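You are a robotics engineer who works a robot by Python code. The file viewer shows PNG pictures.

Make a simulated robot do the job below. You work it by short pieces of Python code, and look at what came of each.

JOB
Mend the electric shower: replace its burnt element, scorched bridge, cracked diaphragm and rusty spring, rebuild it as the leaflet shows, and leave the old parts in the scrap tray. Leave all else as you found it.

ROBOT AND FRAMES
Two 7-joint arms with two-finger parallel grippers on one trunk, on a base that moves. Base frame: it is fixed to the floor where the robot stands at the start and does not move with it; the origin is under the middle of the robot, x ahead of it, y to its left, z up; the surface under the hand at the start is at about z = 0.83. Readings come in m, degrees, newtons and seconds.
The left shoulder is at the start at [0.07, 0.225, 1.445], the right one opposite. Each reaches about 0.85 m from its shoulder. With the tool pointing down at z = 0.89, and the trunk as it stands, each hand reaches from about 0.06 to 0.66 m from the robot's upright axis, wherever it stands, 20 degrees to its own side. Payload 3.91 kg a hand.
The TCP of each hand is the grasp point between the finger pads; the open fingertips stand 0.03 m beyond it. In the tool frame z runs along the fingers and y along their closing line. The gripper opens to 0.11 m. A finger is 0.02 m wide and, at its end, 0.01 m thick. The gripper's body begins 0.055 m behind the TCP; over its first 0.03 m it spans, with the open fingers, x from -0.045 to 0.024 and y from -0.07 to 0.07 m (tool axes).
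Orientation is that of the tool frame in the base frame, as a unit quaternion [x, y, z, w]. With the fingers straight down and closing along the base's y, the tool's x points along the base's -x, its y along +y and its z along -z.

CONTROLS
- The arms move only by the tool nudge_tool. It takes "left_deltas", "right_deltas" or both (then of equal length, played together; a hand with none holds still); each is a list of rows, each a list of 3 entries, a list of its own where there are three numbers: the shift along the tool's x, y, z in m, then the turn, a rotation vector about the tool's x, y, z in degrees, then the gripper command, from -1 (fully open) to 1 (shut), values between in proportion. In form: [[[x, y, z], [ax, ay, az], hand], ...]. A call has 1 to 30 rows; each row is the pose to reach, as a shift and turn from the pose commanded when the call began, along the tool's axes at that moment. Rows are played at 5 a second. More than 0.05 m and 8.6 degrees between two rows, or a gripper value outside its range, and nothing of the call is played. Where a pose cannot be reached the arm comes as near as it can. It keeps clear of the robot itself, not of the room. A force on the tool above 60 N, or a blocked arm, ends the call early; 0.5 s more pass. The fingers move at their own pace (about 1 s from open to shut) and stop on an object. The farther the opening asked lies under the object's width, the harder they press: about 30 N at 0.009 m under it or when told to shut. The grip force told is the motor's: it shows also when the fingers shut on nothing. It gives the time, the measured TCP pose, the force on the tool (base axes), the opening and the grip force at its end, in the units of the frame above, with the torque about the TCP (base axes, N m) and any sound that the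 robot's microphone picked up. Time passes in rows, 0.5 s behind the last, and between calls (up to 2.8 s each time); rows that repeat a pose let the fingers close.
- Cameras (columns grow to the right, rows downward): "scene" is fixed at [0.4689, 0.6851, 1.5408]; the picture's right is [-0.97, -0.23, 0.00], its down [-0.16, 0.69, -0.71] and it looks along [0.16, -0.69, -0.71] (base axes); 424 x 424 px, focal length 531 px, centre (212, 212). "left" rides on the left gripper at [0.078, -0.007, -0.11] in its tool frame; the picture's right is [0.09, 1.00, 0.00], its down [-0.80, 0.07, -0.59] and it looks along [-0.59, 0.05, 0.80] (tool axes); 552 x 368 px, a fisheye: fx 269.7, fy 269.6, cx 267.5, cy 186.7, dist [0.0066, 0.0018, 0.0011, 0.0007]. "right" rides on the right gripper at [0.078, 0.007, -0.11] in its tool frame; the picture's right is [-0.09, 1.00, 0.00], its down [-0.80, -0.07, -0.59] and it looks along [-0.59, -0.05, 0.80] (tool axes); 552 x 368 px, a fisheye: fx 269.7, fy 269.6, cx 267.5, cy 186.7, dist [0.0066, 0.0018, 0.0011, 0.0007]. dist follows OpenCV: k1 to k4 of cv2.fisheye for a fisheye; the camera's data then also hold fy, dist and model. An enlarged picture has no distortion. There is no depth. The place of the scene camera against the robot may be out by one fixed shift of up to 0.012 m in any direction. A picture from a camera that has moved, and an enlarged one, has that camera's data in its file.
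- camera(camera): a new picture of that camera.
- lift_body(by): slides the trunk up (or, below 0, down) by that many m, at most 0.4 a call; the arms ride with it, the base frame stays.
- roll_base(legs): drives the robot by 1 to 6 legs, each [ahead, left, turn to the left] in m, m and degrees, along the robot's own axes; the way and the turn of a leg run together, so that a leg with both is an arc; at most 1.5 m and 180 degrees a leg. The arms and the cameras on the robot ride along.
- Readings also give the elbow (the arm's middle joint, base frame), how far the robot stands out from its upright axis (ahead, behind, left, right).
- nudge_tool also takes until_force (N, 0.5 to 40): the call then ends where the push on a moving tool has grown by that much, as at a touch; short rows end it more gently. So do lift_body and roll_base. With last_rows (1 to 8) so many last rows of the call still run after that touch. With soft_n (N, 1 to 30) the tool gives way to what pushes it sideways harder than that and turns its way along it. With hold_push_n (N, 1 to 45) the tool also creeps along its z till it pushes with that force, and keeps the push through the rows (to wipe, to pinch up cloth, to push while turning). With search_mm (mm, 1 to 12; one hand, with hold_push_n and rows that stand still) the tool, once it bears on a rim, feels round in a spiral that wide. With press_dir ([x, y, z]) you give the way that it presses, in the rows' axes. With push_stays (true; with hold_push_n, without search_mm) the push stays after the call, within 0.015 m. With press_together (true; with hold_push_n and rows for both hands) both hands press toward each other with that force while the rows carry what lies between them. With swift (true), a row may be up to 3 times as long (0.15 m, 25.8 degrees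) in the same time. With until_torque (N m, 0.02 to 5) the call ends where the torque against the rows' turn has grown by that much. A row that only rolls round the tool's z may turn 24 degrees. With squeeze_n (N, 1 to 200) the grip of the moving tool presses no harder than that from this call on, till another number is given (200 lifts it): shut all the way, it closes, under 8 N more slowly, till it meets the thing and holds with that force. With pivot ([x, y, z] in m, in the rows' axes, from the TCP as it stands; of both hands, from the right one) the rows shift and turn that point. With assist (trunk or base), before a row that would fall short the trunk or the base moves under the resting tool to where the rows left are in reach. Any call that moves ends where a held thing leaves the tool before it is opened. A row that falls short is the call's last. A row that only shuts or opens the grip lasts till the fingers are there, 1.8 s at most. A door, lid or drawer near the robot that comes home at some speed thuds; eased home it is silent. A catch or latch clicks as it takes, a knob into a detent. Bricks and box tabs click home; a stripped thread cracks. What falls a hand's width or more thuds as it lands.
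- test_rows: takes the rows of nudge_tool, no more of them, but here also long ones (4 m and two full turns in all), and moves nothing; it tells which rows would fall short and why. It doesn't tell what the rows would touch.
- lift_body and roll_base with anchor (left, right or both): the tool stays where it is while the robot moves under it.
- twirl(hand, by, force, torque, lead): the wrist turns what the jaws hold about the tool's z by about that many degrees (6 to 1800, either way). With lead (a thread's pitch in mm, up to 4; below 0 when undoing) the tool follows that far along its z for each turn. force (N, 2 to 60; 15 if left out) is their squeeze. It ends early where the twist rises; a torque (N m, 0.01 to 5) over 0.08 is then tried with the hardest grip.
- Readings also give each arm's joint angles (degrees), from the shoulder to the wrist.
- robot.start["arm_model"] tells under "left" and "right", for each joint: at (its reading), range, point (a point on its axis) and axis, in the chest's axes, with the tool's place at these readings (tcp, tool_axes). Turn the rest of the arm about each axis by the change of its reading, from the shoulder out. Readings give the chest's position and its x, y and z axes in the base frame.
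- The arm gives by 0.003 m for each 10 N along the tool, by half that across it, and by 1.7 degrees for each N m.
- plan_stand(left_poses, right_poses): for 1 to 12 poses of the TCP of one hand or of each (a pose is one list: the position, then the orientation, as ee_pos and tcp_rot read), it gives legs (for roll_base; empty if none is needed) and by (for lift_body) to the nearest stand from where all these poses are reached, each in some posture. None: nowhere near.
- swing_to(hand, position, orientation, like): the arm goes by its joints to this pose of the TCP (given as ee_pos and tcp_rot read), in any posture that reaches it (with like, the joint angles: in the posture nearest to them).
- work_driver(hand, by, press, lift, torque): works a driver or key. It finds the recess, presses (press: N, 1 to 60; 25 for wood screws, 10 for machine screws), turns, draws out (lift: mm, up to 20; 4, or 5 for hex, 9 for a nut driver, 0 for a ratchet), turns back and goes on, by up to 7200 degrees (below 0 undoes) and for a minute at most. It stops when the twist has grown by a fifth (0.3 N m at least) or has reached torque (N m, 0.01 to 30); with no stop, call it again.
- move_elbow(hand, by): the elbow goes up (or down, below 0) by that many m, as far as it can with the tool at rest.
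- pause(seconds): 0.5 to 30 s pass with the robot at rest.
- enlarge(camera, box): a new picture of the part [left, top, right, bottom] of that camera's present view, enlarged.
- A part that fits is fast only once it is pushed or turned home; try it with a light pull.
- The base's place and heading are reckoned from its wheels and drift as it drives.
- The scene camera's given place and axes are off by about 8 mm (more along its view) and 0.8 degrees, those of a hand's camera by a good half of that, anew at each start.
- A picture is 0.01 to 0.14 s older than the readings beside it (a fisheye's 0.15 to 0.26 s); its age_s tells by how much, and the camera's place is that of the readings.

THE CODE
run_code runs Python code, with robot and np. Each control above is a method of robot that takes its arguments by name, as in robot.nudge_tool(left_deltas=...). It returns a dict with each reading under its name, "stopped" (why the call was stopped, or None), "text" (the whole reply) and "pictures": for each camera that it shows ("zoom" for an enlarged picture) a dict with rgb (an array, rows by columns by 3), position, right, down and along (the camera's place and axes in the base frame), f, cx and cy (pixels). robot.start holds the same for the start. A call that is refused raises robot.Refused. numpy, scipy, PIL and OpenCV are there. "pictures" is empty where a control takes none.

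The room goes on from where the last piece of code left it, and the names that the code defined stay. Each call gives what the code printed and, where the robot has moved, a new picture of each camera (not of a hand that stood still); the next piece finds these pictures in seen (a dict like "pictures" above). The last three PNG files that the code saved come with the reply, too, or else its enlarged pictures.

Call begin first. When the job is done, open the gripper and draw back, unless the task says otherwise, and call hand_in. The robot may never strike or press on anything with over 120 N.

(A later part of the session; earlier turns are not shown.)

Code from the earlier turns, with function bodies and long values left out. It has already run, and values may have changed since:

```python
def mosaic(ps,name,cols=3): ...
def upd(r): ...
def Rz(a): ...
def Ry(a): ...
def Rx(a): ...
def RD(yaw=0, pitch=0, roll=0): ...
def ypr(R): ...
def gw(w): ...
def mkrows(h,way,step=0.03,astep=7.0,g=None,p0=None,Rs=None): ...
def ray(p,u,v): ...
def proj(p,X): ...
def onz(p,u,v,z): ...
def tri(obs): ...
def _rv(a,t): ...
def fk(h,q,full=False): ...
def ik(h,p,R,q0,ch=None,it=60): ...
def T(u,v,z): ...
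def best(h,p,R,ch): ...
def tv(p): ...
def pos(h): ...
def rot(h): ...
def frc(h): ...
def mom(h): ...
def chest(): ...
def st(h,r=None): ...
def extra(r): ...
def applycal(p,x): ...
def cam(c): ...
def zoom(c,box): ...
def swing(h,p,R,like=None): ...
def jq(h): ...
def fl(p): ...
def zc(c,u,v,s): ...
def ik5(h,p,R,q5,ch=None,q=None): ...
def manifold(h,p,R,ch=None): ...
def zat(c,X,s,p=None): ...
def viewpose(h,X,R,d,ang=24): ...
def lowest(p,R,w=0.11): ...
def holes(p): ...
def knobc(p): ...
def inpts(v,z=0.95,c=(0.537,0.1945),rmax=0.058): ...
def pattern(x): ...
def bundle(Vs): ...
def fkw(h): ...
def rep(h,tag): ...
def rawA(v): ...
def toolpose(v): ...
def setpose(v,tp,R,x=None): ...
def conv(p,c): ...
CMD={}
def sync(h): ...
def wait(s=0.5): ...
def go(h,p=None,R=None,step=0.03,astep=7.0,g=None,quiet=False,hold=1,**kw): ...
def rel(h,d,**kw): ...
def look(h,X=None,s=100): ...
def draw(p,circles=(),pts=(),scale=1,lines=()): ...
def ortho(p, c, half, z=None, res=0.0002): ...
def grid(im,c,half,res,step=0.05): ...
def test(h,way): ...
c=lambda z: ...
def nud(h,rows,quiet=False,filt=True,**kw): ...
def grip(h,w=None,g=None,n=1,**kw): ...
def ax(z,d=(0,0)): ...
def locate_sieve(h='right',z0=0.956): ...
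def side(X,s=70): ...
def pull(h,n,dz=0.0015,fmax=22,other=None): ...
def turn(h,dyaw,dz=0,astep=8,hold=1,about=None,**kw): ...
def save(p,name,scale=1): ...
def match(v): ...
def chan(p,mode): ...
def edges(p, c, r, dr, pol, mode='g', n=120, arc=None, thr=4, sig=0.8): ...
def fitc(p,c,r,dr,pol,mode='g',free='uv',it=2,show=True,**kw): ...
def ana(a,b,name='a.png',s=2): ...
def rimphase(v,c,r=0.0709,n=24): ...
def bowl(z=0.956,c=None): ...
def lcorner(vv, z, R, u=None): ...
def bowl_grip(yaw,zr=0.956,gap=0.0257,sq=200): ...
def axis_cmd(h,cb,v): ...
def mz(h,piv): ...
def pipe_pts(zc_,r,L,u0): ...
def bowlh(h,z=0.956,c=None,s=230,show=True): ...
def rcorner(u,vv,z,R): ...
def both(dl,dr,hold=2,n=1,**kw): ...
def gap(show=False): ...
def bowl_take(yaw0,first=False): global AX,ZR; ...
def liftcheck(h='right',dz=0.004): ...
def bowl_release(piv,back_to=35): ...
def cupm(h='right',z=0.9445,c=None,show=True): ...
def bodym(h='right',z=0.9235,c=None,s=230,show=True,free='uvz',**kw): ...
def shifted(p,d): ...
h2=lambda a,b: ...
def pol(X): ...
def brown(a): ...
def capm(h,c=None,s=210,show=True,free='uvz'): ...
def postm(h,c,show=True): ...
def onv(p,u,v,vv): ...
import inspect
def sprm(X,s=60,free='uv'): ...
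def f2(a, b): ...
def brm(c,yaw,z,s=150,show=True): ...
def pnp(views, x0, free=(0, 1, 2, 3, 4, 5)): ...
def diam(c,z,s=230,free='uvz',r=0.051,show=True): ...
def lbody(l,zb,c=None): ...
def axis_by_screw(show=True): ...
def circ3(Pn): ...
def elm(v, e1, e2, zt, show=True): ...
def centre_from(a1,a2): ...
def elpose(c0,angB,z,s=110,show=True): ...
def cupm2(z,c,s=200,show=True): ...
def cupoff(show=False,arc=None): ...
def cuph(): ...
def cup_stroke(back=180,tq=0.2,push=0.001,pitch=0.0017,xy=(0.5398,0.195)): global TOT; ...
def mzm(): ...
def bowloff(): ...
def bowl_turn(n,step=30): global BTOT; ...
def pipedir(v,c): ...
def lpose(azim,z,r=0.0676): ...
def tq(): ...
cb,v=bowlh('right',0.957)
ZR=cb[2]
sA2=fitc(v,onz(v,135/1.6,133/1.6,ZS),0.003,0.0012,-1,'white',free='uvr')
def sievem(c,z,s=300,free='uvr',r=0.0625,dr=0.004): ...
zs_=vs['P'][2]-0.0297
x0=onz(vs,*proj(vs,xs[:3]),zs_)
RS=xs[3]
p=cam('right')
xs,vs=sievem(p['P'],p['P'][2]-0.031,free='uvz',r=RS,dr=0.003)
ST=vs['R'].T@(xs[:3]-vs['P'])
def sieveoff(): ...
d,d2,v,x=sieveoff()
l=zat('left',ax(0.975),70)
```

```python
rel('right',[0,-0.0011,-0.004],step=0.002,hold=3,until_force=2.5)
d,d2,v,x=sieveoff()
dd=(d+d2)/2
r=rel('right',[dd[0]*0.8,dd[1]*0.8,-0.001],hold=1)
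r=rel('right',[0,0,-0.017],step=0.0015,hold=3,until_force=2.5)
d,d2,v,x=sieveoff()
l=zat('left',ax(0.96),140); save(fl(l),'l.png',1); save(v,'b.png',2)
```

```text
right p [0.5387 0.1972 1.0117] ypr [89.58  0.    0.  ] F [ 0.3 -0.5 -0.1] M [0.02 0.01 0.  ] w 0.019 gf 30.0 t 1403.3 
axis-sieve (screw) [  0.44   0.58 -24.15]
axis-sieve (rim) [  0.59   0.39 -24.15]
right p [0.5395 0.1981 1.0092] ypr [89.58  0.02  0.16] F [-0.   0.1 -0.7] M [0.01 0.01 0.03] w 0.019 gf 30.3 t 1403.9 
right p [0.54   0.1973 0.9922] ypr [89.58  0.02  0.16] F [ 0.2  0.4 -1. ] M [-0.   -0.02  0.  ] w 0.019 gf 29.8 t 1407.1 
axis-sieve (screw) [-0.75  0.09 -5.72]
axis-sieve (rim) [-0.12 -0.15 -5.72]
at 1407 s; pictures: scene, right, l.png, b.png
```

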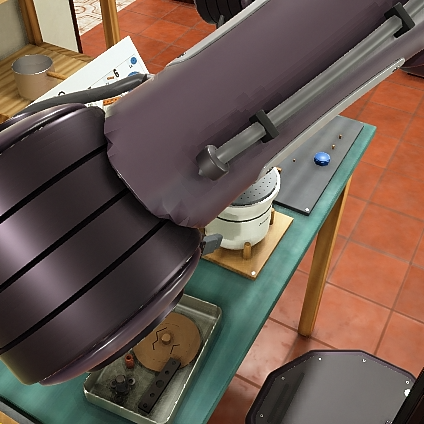

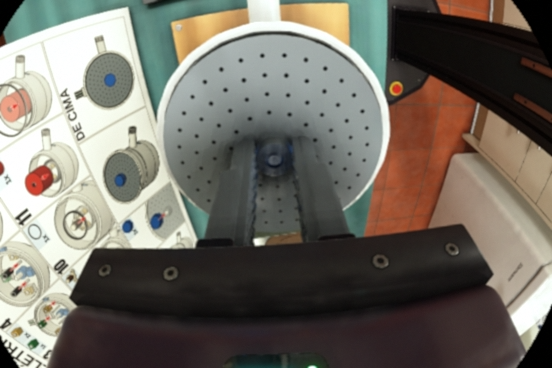

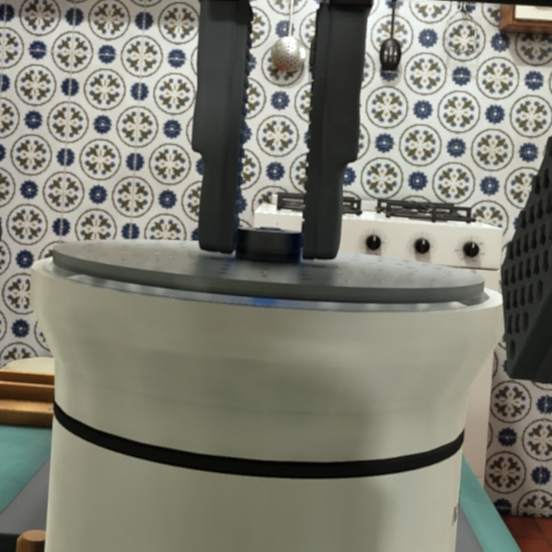

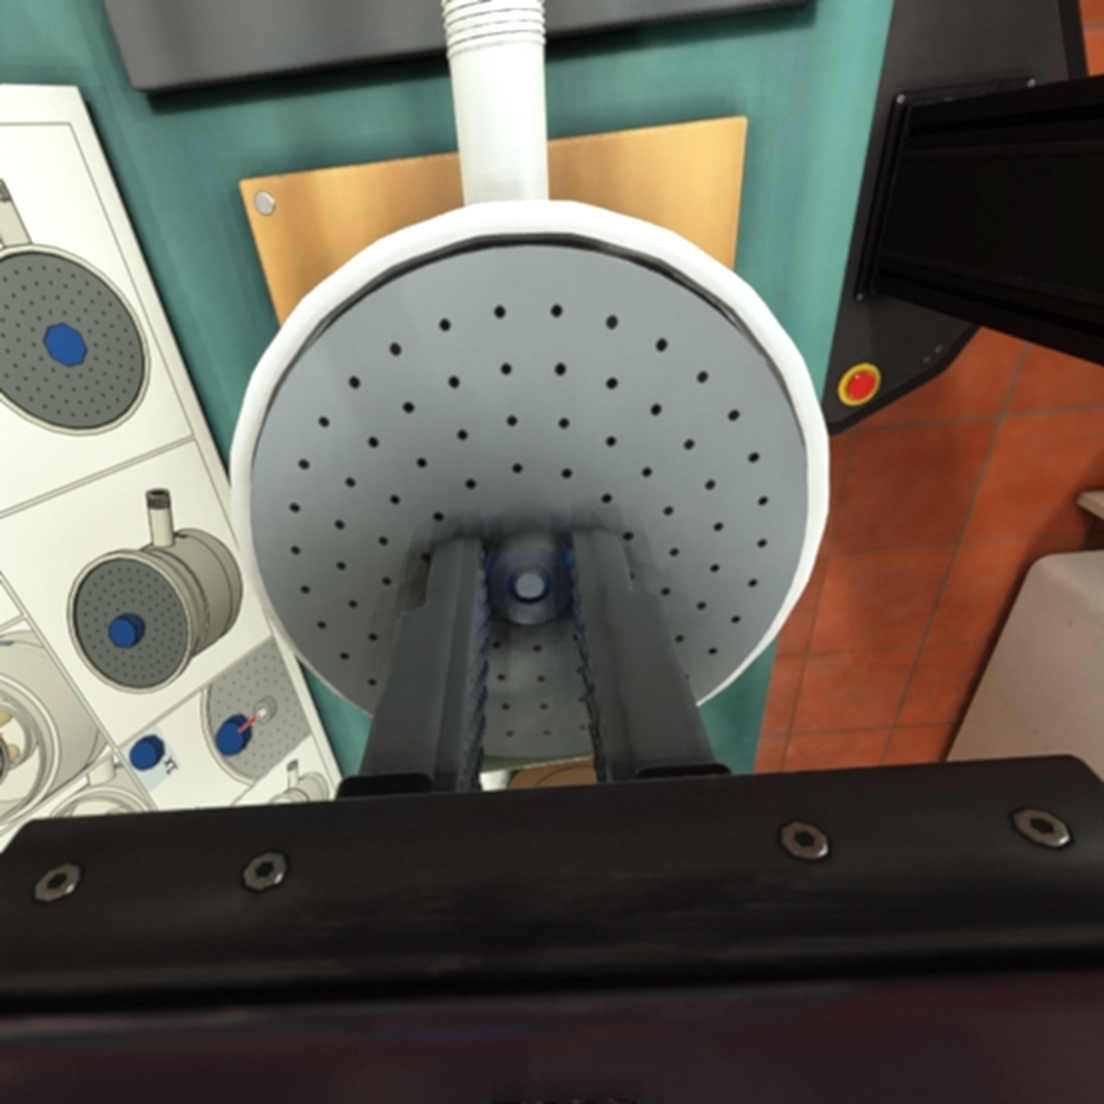

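```python
r=rel('right',[-0.0002,0,-0.011],step=0.001,hold=1,until_force=3)
l1=zat('left',ax(0.96),140)
grip('right',w=0.034,n=2)
rel('right',[0,0,0.035],step=0.008,hold=3)
cb,v=bowlh('right',0.957); AX=cb[:2].copy(); ZR=cb[2]
xs_,vv=locate_sieve(); print('sieve',xs_)
l=zat('left',ax(0.96),140); mosaic([fl(l1),fl(l),v],'m.png',3)
```

```text
>> stopped in row 10 (right hand): the force on the tool changed by as much as was asked; the commanded pose now lies on the row's line, as far along as the tool got
right p [0.5406 0.1966 0.9858] ypr [89.58  0.02  0.16] F [-0.6  0.   0.1] M [-0.   -0.02  0.01] w 0.019 gf 29.6 t 1409.6 STOP stopped in row 10 (right hand): the force on the tool changed by as much as was asked; the commanded pose now lies on the row's line, as far along as the tool got
right p [0.5403 0.196  0.9879] ypr [89.58  0.09  0.07] F [0.5 0.  0.3] M [-0.03  0.03 -0.04] w 0.0338 gf 0.1 t 1411.3 
right p [0.5405 0.1976 1.0219] ypr [89.58  0.09  0.07] F [-0.1 -0.  -0.3] M [-0.03 -0.04  0.01] w 0.0338 gf 0.1 t 1412.9 
  circle [0.5394 0.198  0.9551 0.0709] rel [ -0.76   0.98 -67.88] n 101 / 101 rms 0.15
sieve [0.5397 0.197  0.9558 0.0122]
at 1413 s; pictures: scene, right, m.png
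```

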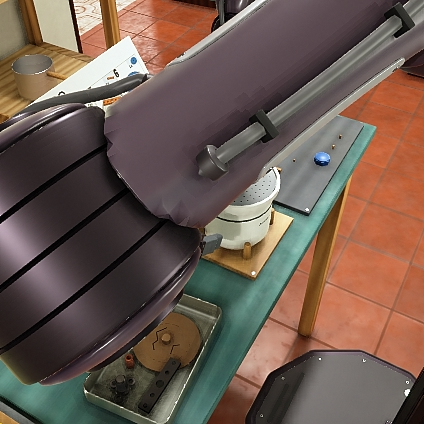

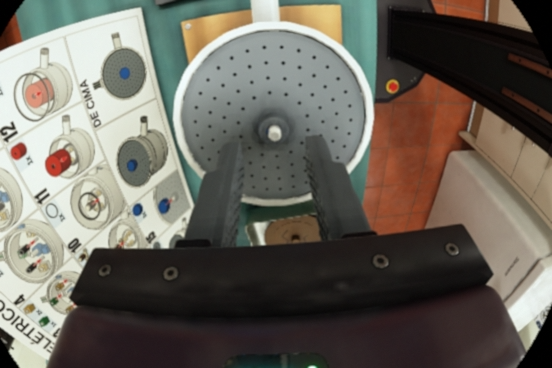

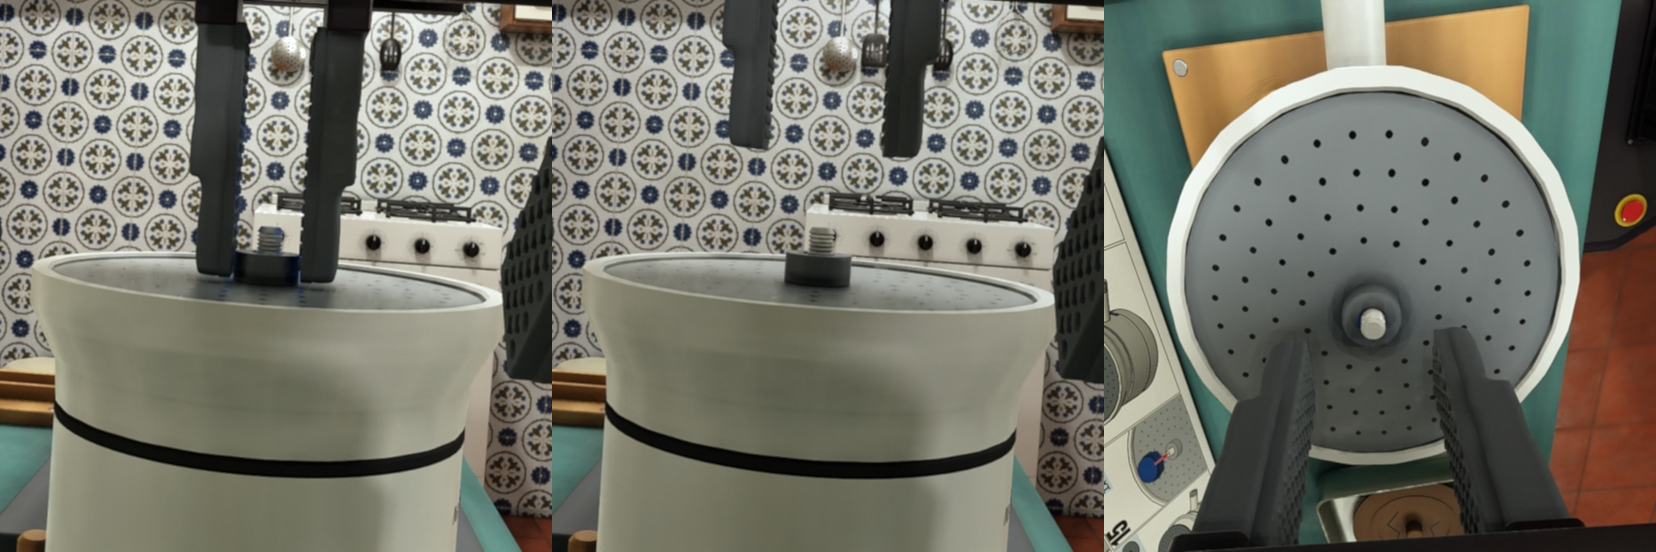

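```python
go('right',[0.476,-0.064,1.03],RD(90,0),g=gw(0.045))
go('right',[0.476,-0.064,0.895],RD(90,0),hold=3)
vk=zat('right',[0.476,-0.064,0.84],90)
save(vk,'b.png',2)
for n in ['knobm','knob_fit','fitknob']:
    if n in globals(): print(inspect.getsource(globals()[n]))
print(vk['P'])
```

```text
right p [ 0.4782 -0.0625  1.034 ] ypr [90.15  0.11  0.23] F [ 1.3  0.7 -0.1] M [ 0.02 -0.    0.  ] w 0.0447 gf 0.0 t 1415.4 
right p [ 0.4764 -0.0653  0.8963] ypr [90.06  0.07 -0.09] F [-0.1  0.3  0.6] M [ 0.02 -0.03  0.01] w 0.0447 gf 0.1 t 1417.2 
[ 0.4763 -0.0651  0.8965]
at 1417 s; pictures: scene, right, b.png
```

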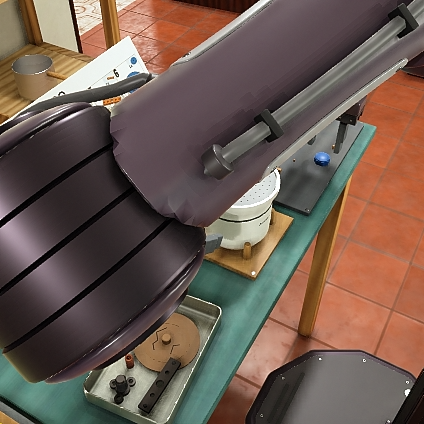

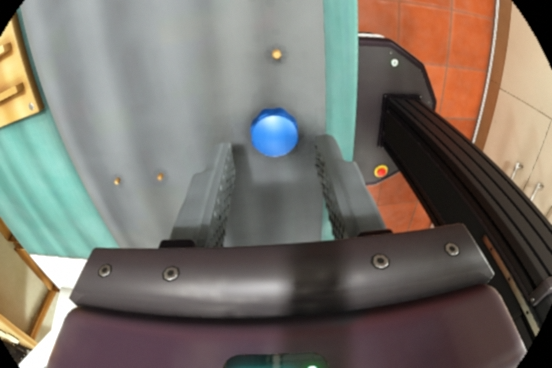

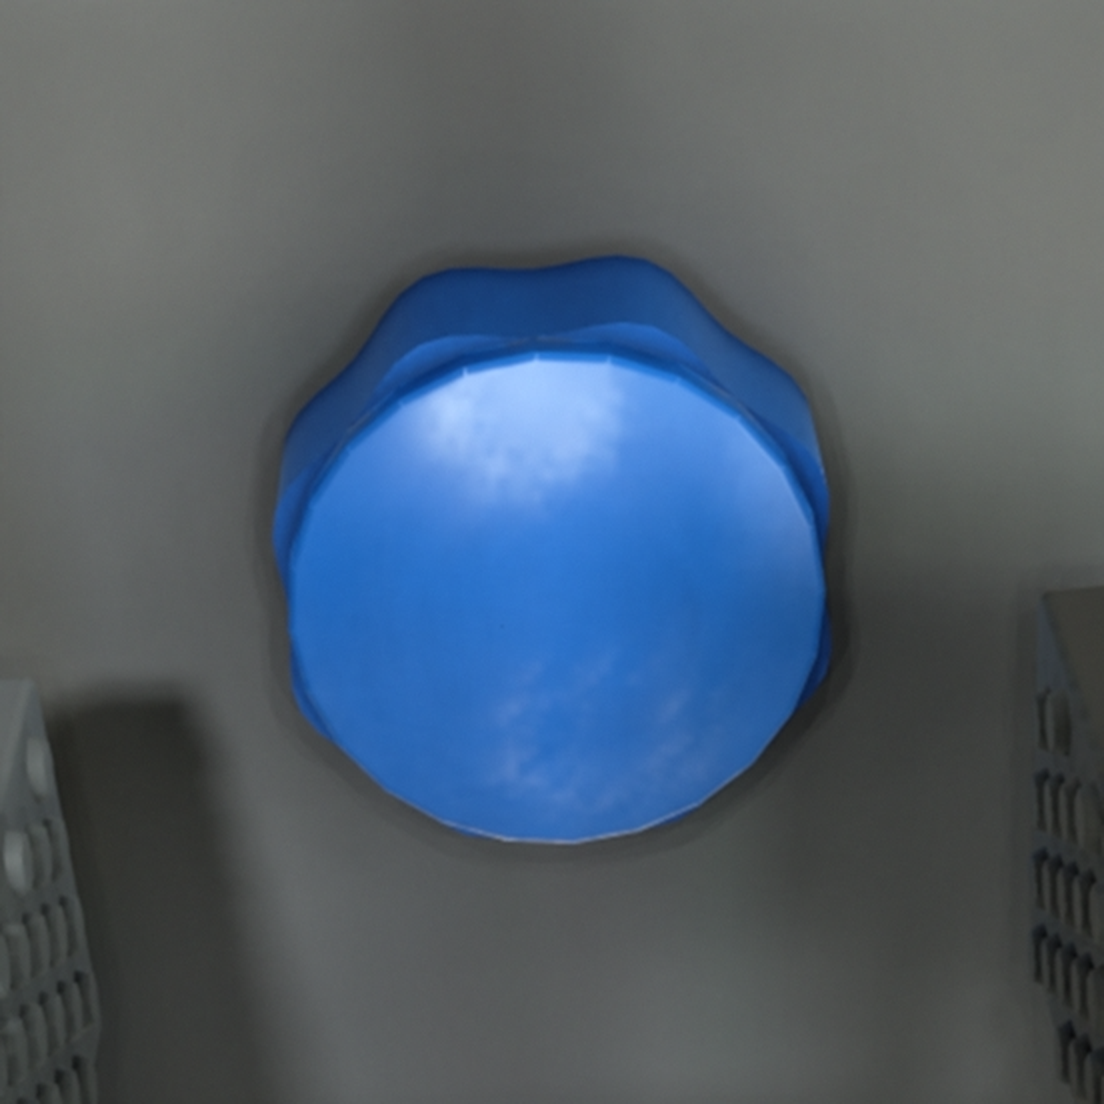

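```python
def knobm(c,z,s=110,free='uvr',r=0.0148,dr=0.0015):
    v=zat('right',[c[0],c[1],z],s); az=ypr(v['R'])[0]
    x=fitc(v,[c[0],c[1],z],r,dr,-1,'blue',free='uv',arc=[(az-55,az+55)],show=False)
    x=fitc(v,x[:3],r,0.0005,-1,'g',free=free,thr=1.5); return x,v
X=onz(vk,*h2(557,604),0.8445); xk=fitc(vk,X,0.0148,0.0008,-1,'g',free='uvr',thr=1.5)
d=xk[:3]-vk['P']
rel('right',[d[0],d[1],-0.028],step=0.008,hold=3)
xk,vk=knobm(xk,0.8445,r=xk[3]); d=xk[:3]-vk['P']
rel('right',[d[0],d[1],-0.002],hold=1)
r=rel('right',[0,0,-0.010],step=0.0015,hold=1,until_force=2.5)
xk,vk=knobm(xk,0.8445,r=xk[3],s=120)
zm=vk['P'][2]-0.0297; print('mat',zm)
save(draw(vk,[(xk[:3],xk[3]),([xk[0],xk[1],zm],0.016)],[],2),'b.png')
```

```text
circle [ 0.4757 -0.0641  0.8445  0.0144] rel [ -0.58   1.08 -52.03] n 120 / 120 rms 0.13
right p [ 0.4766 -0.0631  0.8692] ypr [90.06  0.07 -0.09] F [ 0.5  0.5 -0.4] M [-0.   -0.02  0.  ] w 0.0447 gf 0.0 t 1419.0 
  circle [ 0.4758 -0.0636  0.8445  0.0144] rel [ -0.88  -0.26 -24.66] n 120 / 120 rms 0.15
right p [ 0.4753 -0.063   0.867 ] ypr [90.06  0.07 -0.09] F [-0.4 -0.1 -0.1] M [-0.02  0.02  0.02] w 0.0447 gf 0.1 t 1419.5 
  >> stopped in row 7 (right hand): the force on the tool changed by as much as was asked; the commanded pose now lies on the row's line, as far along as the tool got
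right p [ 0.4756 -0.063   0.8608] ypr [90.06  0.16 -0.02] F [-0.7  0.2  1.2] M [0.02 0.04 0.02] w 0.0447 gf 0.0 t 1421.5 STOP stopped in row 7 (right hand): the force on the tool changed by as much as was asked; the commanded pose now lies on the row's line, as far along as the tool got
  circle [ 0.4752 -0.0633  0.8445  0.0145] rel [  0.27   0.62 -16.02] n 119 / 119 rms 0.14
mat 0.8308193746945701
at 1421 s; pictures: scene, right, b.png
```

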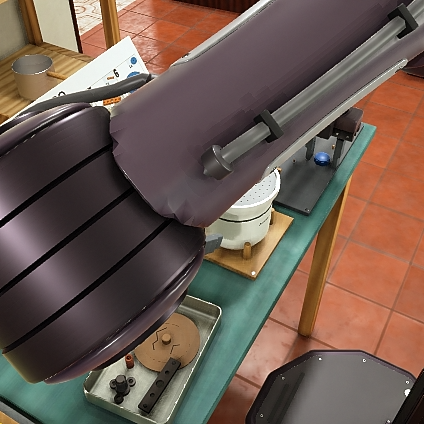

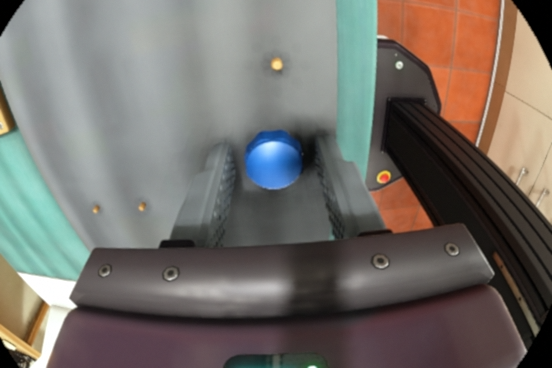

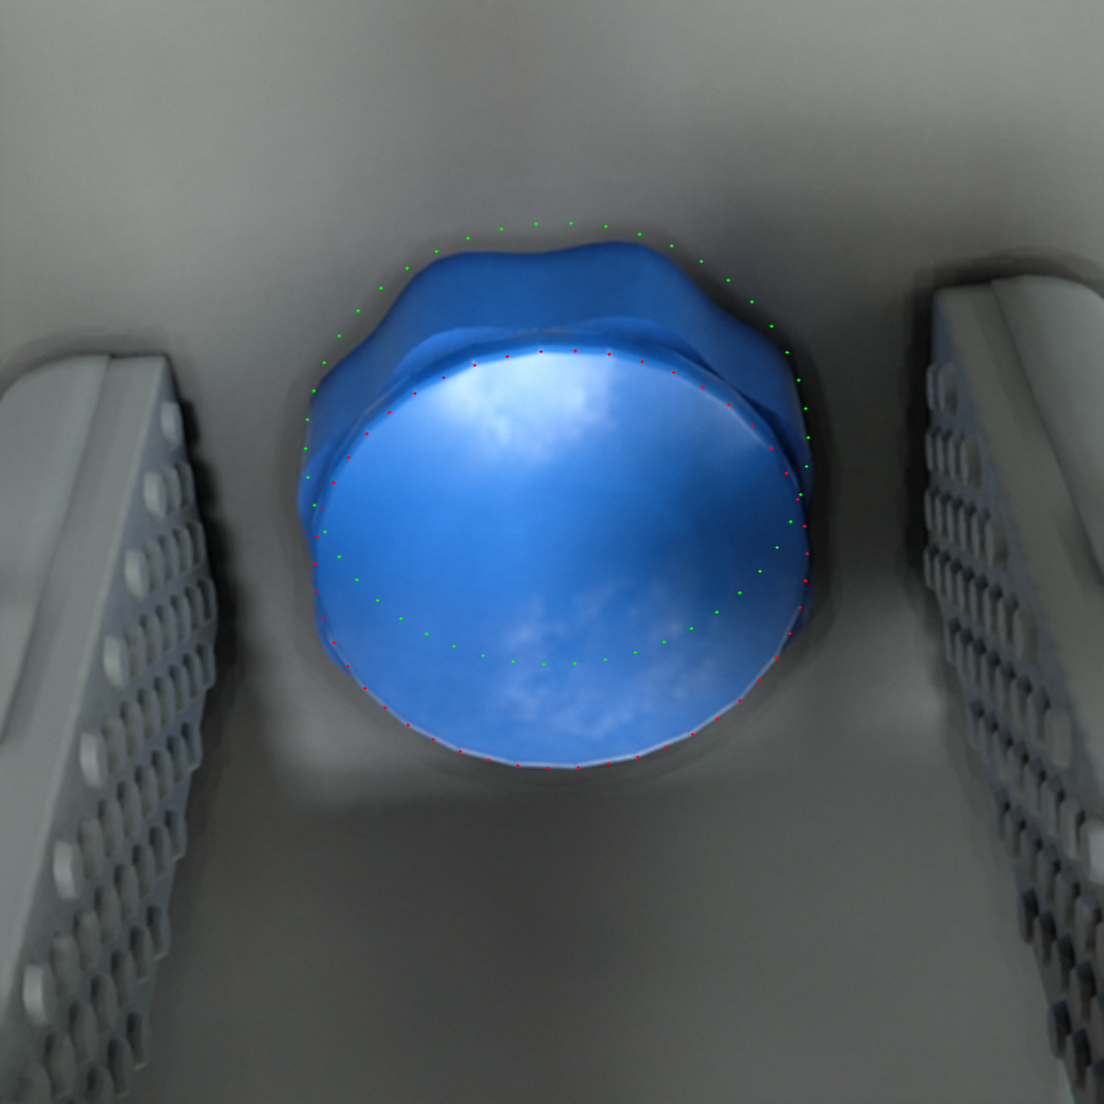

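```python
rel('right',[0.0002,0.001,0.0008],hold=3)
xk,vk=knobm(xk,0.8445,r=xk[3],s=120)
grip('right',g=1,n=2,squeeze_n=200); wait(0.6); st('right')
rel('right',[0,0,0.03],step=0.006,hold=3)
p=cam('right'); xk,vk=knobm(p['P'],p['P'][2]-0.0172,r=0.0145,s=120)
go('right',[0.478,-0.06,1.03],RD(90,0))
go('right',ax(1.03),RD(90,0))
go('right',ax(1.012),RD(90,0),step=0.008,hold=3,until_force=3)
cb,v=bowlh('right',0.957,s=260)
p=cam('right'); xk,vk=knobm(p['P'],p['P'][2]-0.0172,r=0.0145,s=120)
l=zat('left',ax(0.98),62); save(fl(l),'l.png',2); save(draw(vk,[(xk[:3],xk[3])],[],2),'b.png')
```

```text
right p [ 0.4754 -0.0622  0.861 ] ypr [90.06  0.07 -0.09] F [-0.5  0.3  0.8] M [ 0.    0.02 -0.01] w 0.0447 gf 0.0 t 1422.3 
  circle [ 0.4751 -0.0645  0.8445  0.0144] rel [ -0.09  -1.24 -15.85] n 119 / 120 rms 0.15
right p [ 0.4751 -0.0618  0.8609] ypr [90.06  0.16 -0.02] F [ 0.2 -0.1 -0.2] M [-0.02  0.    0.02] w 0.0298 gf 29.9 t 1423.5 
right p [ 0.4751 -0.0618  0.8609] ypr [90.06  0.16 -0.02] F [ 0.  -0.5 -0.6] M [0.02 0.04 0.02] w 0.0298 gf 30.0 t 1424.1 
right p [ 0.4766 -0.063   0.8905] ypr [90.06  0.16 -0.02] F [ 0.1 -0.8  0.1] M [-0.01 -0.    0.01] w 0.0298 gf 30.0 t 1425.8 
  circle [ 0.4765 -0.0631  0.873   0.0145] rel [  0.05  -0.08 -17.2 ] n 106 / 106 rms 0.12
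right p [ 0.4779 -0.0603  1.0296] ypr [90.06  0.16 -0.02] F [-0.3 -0.1 -0.5] M [ 0.04 -0.02  0.01] w 0.0298 gf 29.8 t 1427.5 
right p [0.5385 0.199  1.0308] ypr [90.06 -0.04 -0.32] F [ 0.  -0.7  0.1] M [ 0.02  0.02 -0.02] w 0.0298 gf 30.5 t 1429.9 
right p [0.5384 0.1989 1.0134] ypr [90.06 -0.04 -0.32] F [0.3 0.5 0.3] M [-0.03  0.02 -0.03] w 0.0298 gf 30.2 t 1431.3 
  circle [0.5392 0.1976 0.9566 0.0709] rel [  0.89  -1.4  -56.63] n 100 / 101 rms 0.16
  circle [0.5385 0.199  0.9961 0.0146] rel [  0.26   0.01 -17.2 ] n 92 / 92 rms 0.14
at 1431 s; pictures: scene, right, l.png, b.png
```

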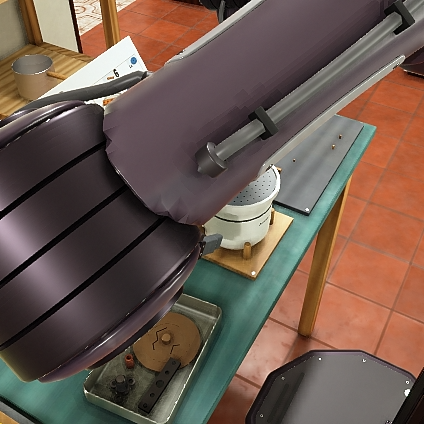

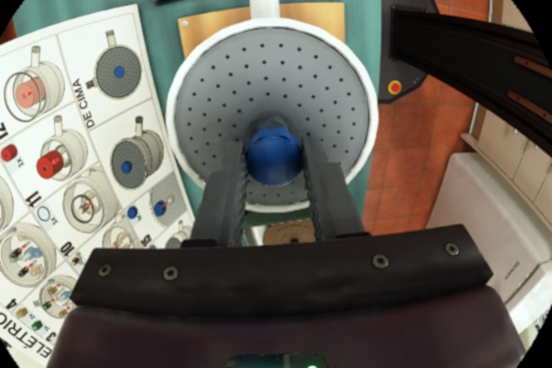

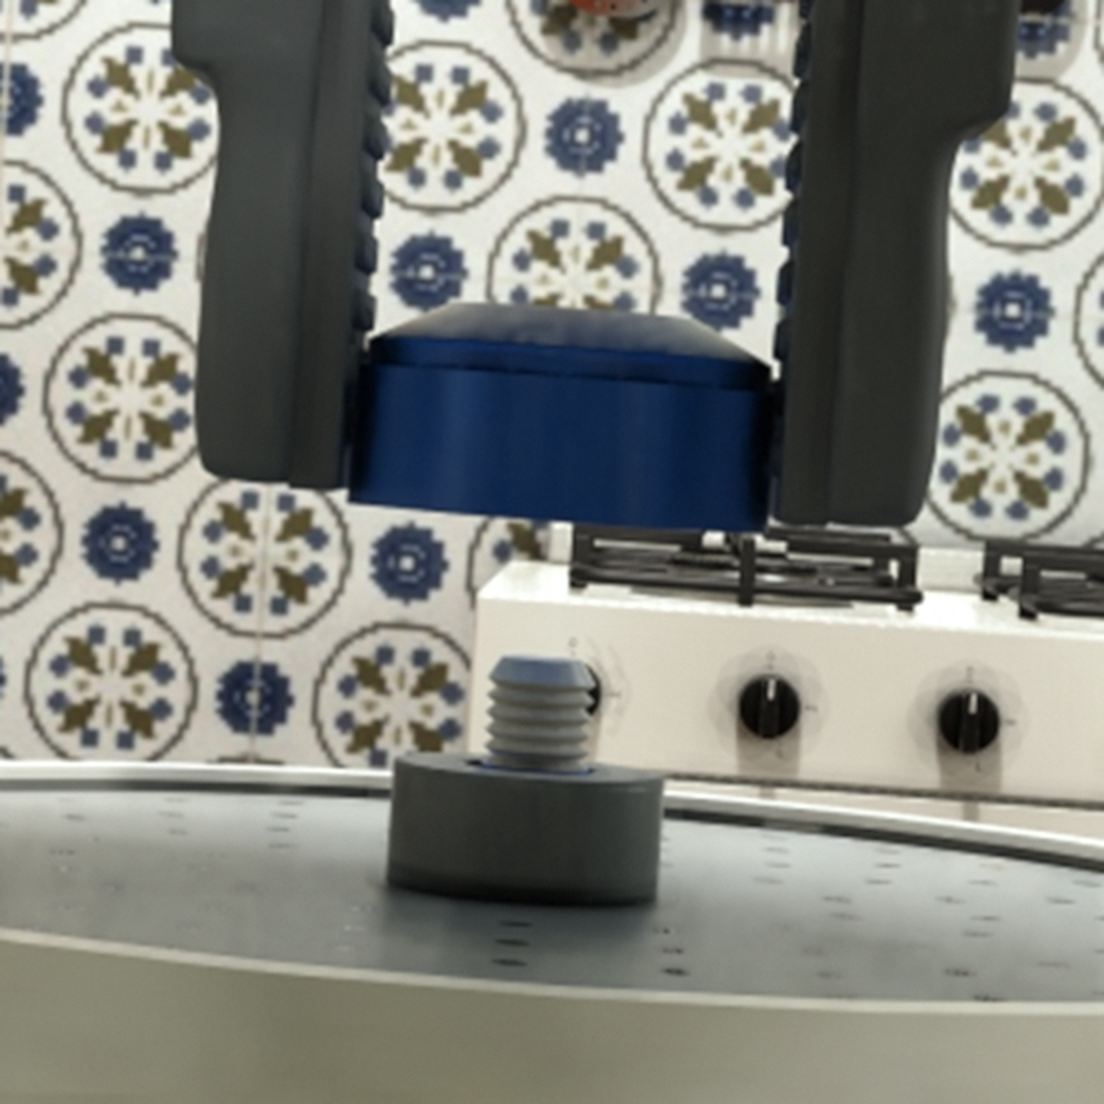

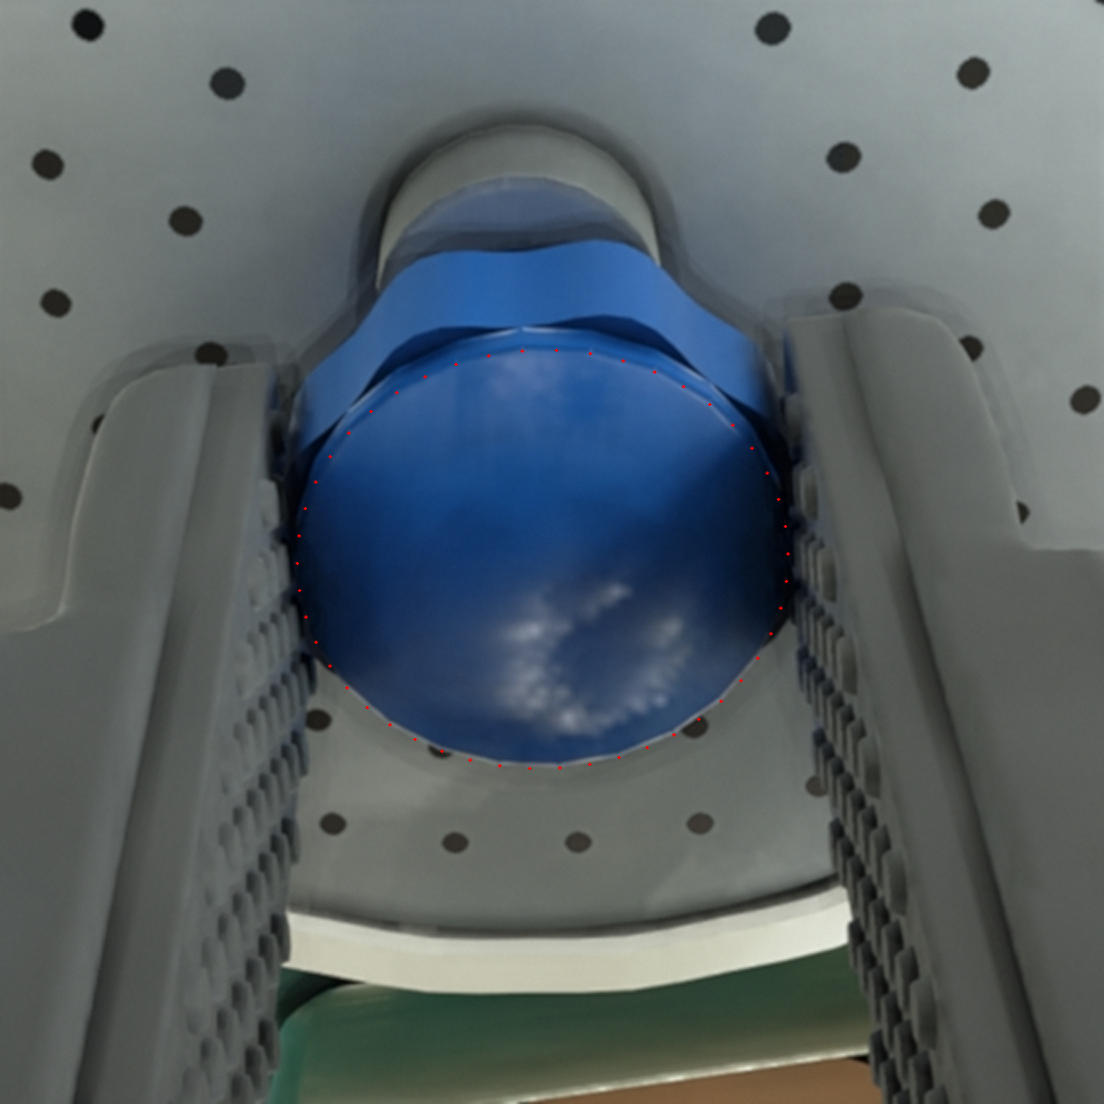

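```python
KT=vk['R'].T@np.array([0.00026,0.0006,-0.0182])
def knoboff():
    cb,v=bowlh('right',0.957,s=280,show=False); d=cb[:3]-(v['P']+v['R']@KT); print('axis-knob',np.round(d*1000,2),cb[:3]); return d
rel('right',[0.0005,-0.002,-0.008],step=0.003,hold=3,until_force=2.5)
d=knoboff()
l=zat('left',ax(0.975),62); save(fl(l),'l.png',2)
```

```text
right p [0.5389 0.1965 1.0039] ypr [90.06 -0.04 -0.32] F [0.2 0.5 0.4] M [-0.02  0.02 -0.01] w 0.0298 gf 30.1 t 1432.7 
axis-knob [  0.71   0.82 -30.02] [0.5395 0.198  0.956 ]
at 1433 s; pictures: scene, right, l.png
```

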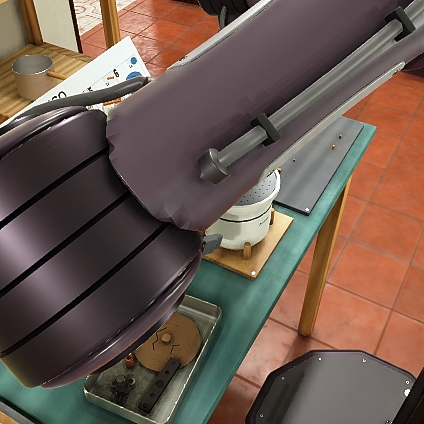

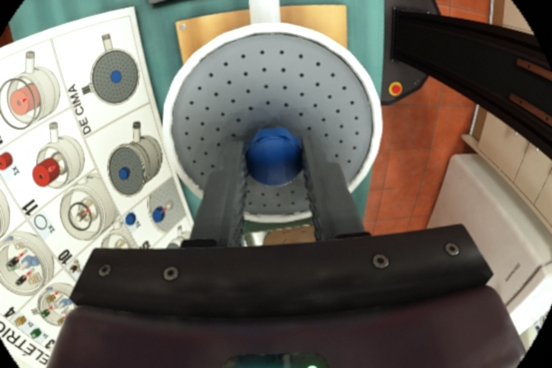

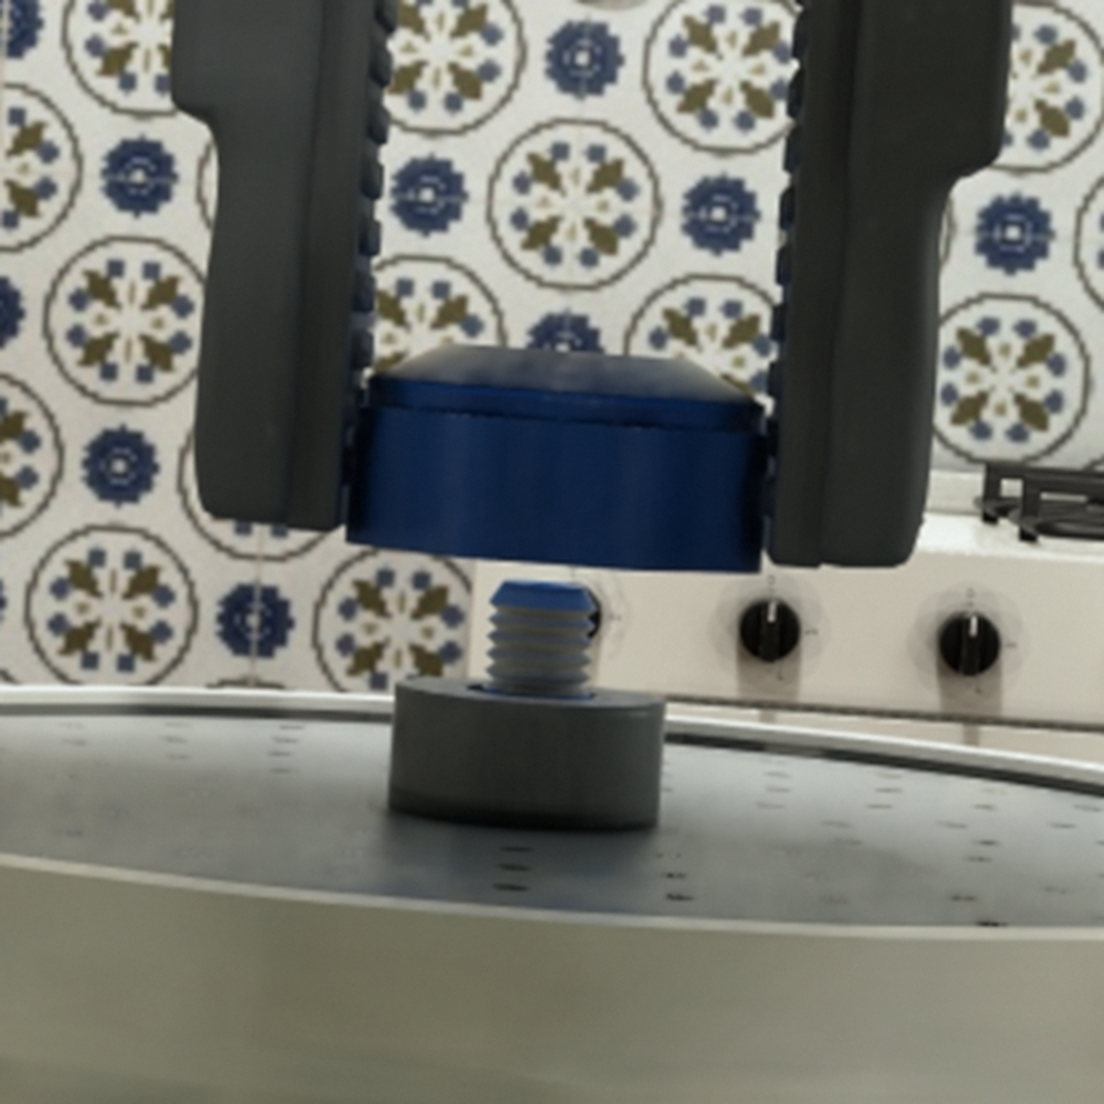

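```python
rel('right',[0.0005,0.0006,0],hold=3)
d=knoboff()
if np.linalg.norm(d[:2])>0.0005:
    rel('right',[d[0]*0.6,d[1]*0.6,-0.0003],hold=3); d=knoboff()
r=rel('right',[0,0,-0.009],step=0.001,hold=1,until_force=2.5)
d=knoboff()
l=zat('left',ax(0.972),62); save(fl(l),'l.png',2)
```

```text
right p [0.5384 0.1956 1.004 ] ypr [90.06 -0.04 -0.32] F [-0.4 -0.7 -0.2] M [ 0.01 -0.02 -0.02] w 0.0298 gf 29.8 t 1434.2 
axis-knob [ -0.49  -0.12 -29.27] [0.5387 0.1961 0.9564]
right p [0.5385 0.1955 1.004 ] ypr [90.06 -0.04 -0.32] F [1.4 0.5 0.3] M [ 0.01  0.   -0.05] w 0.0298 gf 29.3 t 1435.1 
axis-knob [ -0.34   0.7  -29.69] [0.5389 0.1969 0.956 ]
  >> stopped in row 6 (right hand): the force on the tool changed by as much as was asked; the commanded pose now lies on the row's line, as far along as the tool got
right p [0.5402 0.1962 0.9987] ypr [90.06  0.05 -0.25] F [ 0.2 -0.9 -1.9] M [0.05 0.02 0.  ] w 0.0298 gf 29.6 t 1436.9 STOP stopped in row 6 (right hand): the force on the tool changed by as much as was asked; the commanded pose now lies on the row's line, as far along as the tool got
axis-knob [  0.21   0.02 -24.7 ] [0.5404 0.1965 0.9563]
at 1437 s; pictures: scene, right, l.png
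```

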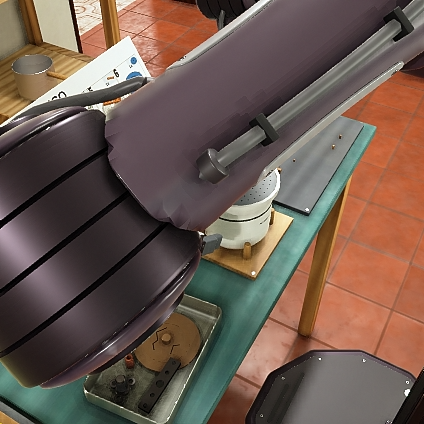

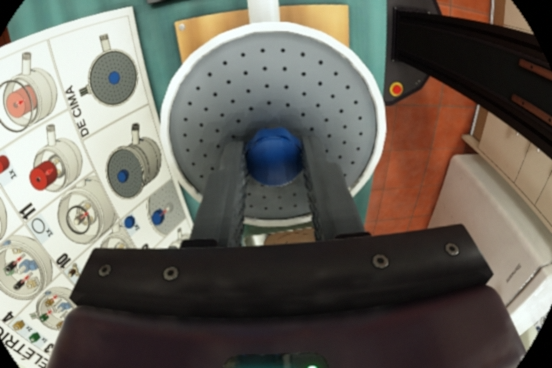

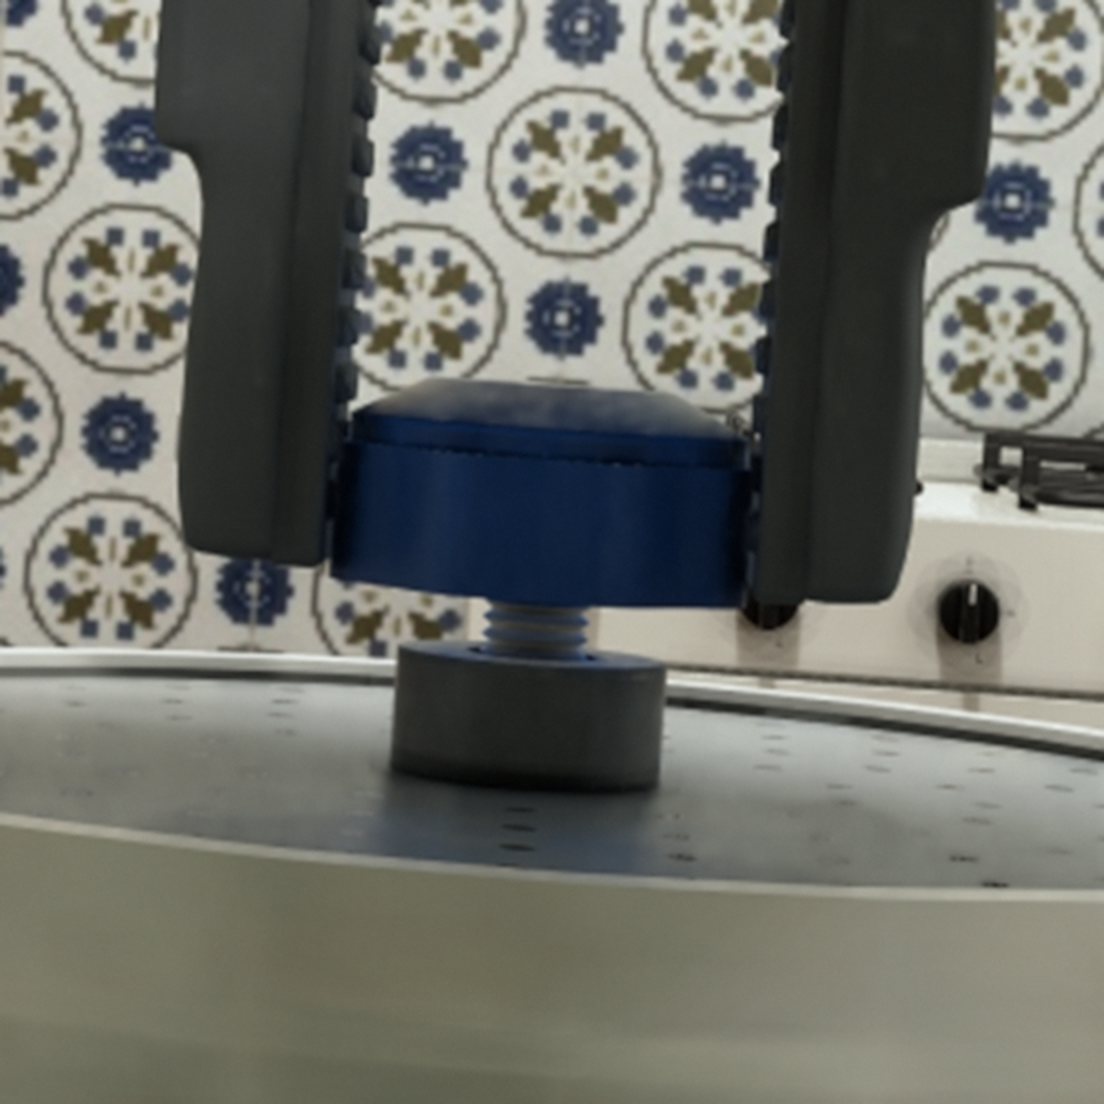

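```python
KTOT=0
def kheight():
    p=cam('right'); cb,v=bowlh('right',0.957,s=290,show=False)
    az=ypr(v['R'])[0]; vk=zat('right',[cb[0],cb[1],cb[2]+0.022],120)
    x=fitc(vk,[cb[0],cb[1],cb[2]+KH],0.0146,0.0018,-1,'blue',free='z',arc=[(az-45,az+45)],show=False)
    return x[2]-cb[2],cb,v
KH=0.0247
rel('right',[0,0,-0.001],hold=1)
r=turn('right',-60,dz=-0.00017,astep=7.5,hold=2,until_torque=0.1); KTOT+=60
KH,cb,v=kheight(); print('KH',KH*1000)
def knob_stroke(back=180,fine=False):
    global KTOT,KH
    rel('right',[0,0,0.0006],hold=1,quiet=True)
    grip('right',w=0.040,n=1)
    turn('right',back,astep=20,hold=2)
    cb,v=bowlh('right',0.957,s=290,show=False); d=cb[:3]-v['P']
    dz=(cb[2]+KH+0.0178)-v['P'][2]
    go('right',CMD['right'][0]+[d[0]*0.6,d[1]*0.6,dz*0.7],RD(ypr(CMD['right'][1])[0],0),hold=2,quiet=True)
    grip('right',g=1,n=2)
    rel('right',[0,0,-0.0005],hold=1,quiet=True)
    if fine: return
    r=turn('right',-back,dz=-0.001*back/360,astep=9,hold=2,until_torque=0.12); KTOT+=back
    KH,cb,v=kheight(); print('KTOT',KTOT,'KH %.2f'%(KH*1000),'d',np.round(d*1000,1)); return r
for k in range(2):
    r=knob_stroke()
    if r['stopped']: break
l=zat('left',ax(0.97),62); save(fl(l),'l.png',1)
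```

```text
right p [0.5405 0.1961 0.9987] ypr [90.15 -0.16  0.02] F [0.5 2.  2.1] M [ 0.03 -0.    0.01] w 0.0298 gf 29.5 t 1437.6 
right p [0.5402 0.1972 0.9987] ypr [30.14  0.14 -0.21] F [-0.6 -0.8  2.2] M [ 0.02 -0.04  0.  ] w 0.0298 gf 29.9 t 1439.7 
KH 24.245149148047762
right p [0.5399 0.1977 0.999 ] ypr [30.14  0.14 -0.21] F [-0.5 -0.   0.4] M [-0.01  0.04 -0.01] w 0.0395 gf 0.1 t 1441.0 
right p [0.5409 0.1961 1.    ] ypr [-149.86   -0.2    -0.26] F [0.6 0.8 0.2] M [-0.    0.01  0.01] w 0.0395 gf 0.1 t 1443.6 
right p [0.5395 0.1953 1.    ] ypr [-149.99   -0.31   -0.27] F [ 0.7 -1.3  0.4] M [-0.01 -0.   -0.01] w 0.0297 gf 29.8 t 1445.3 
right p [0.5397 0.1946 0.9993] ypr [29.89 -0.1  -0.13] F [ 2.5 -0.4  4.5] M [-0.1  -0.11  0.03] w 0.0297 gf 30.0 t 1450.4 
KTOT 240 KH 23.32 d [ -0.4  -0.8 -43.5]
right p [0.5387 0.1966 0.997 ] ypr [29.78  0.31  0.27] F [0.4 0.8 0.4] M [-0.    0.04 -0.04] w 0.0395 gf 0.0 t 1451.8 
right p [0.5391 0.1964 0.9972] ypr [-149.98    0.01   -0.11] F [ 0.1  0.3 -1.4] M [ 0.01  0.01 -0.04] w 0.0395 gf 0.0 t 1454.3 
right p [0.5403 0.1958 0.9971] ypr [-150.11   -0.1    -0.13] F [-0.4 -0.9  0.1] M [-0.02  0.    0.04] w 0.0295 gf 29.9 t 1456.9 
right p [0.5379 0.1951 0.9973] ypr [29.78 -0.03  0.23] F [0.8 1.3 2.8] M [ 0.06 -0.09  0.06] w 0.0295 gf 29.9 t 1461.9 
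KTOT 420 KH 22.85 d [ -1.5  -1.2 -40.8]
at 1462 s; pictures: scene, right, l.png
```

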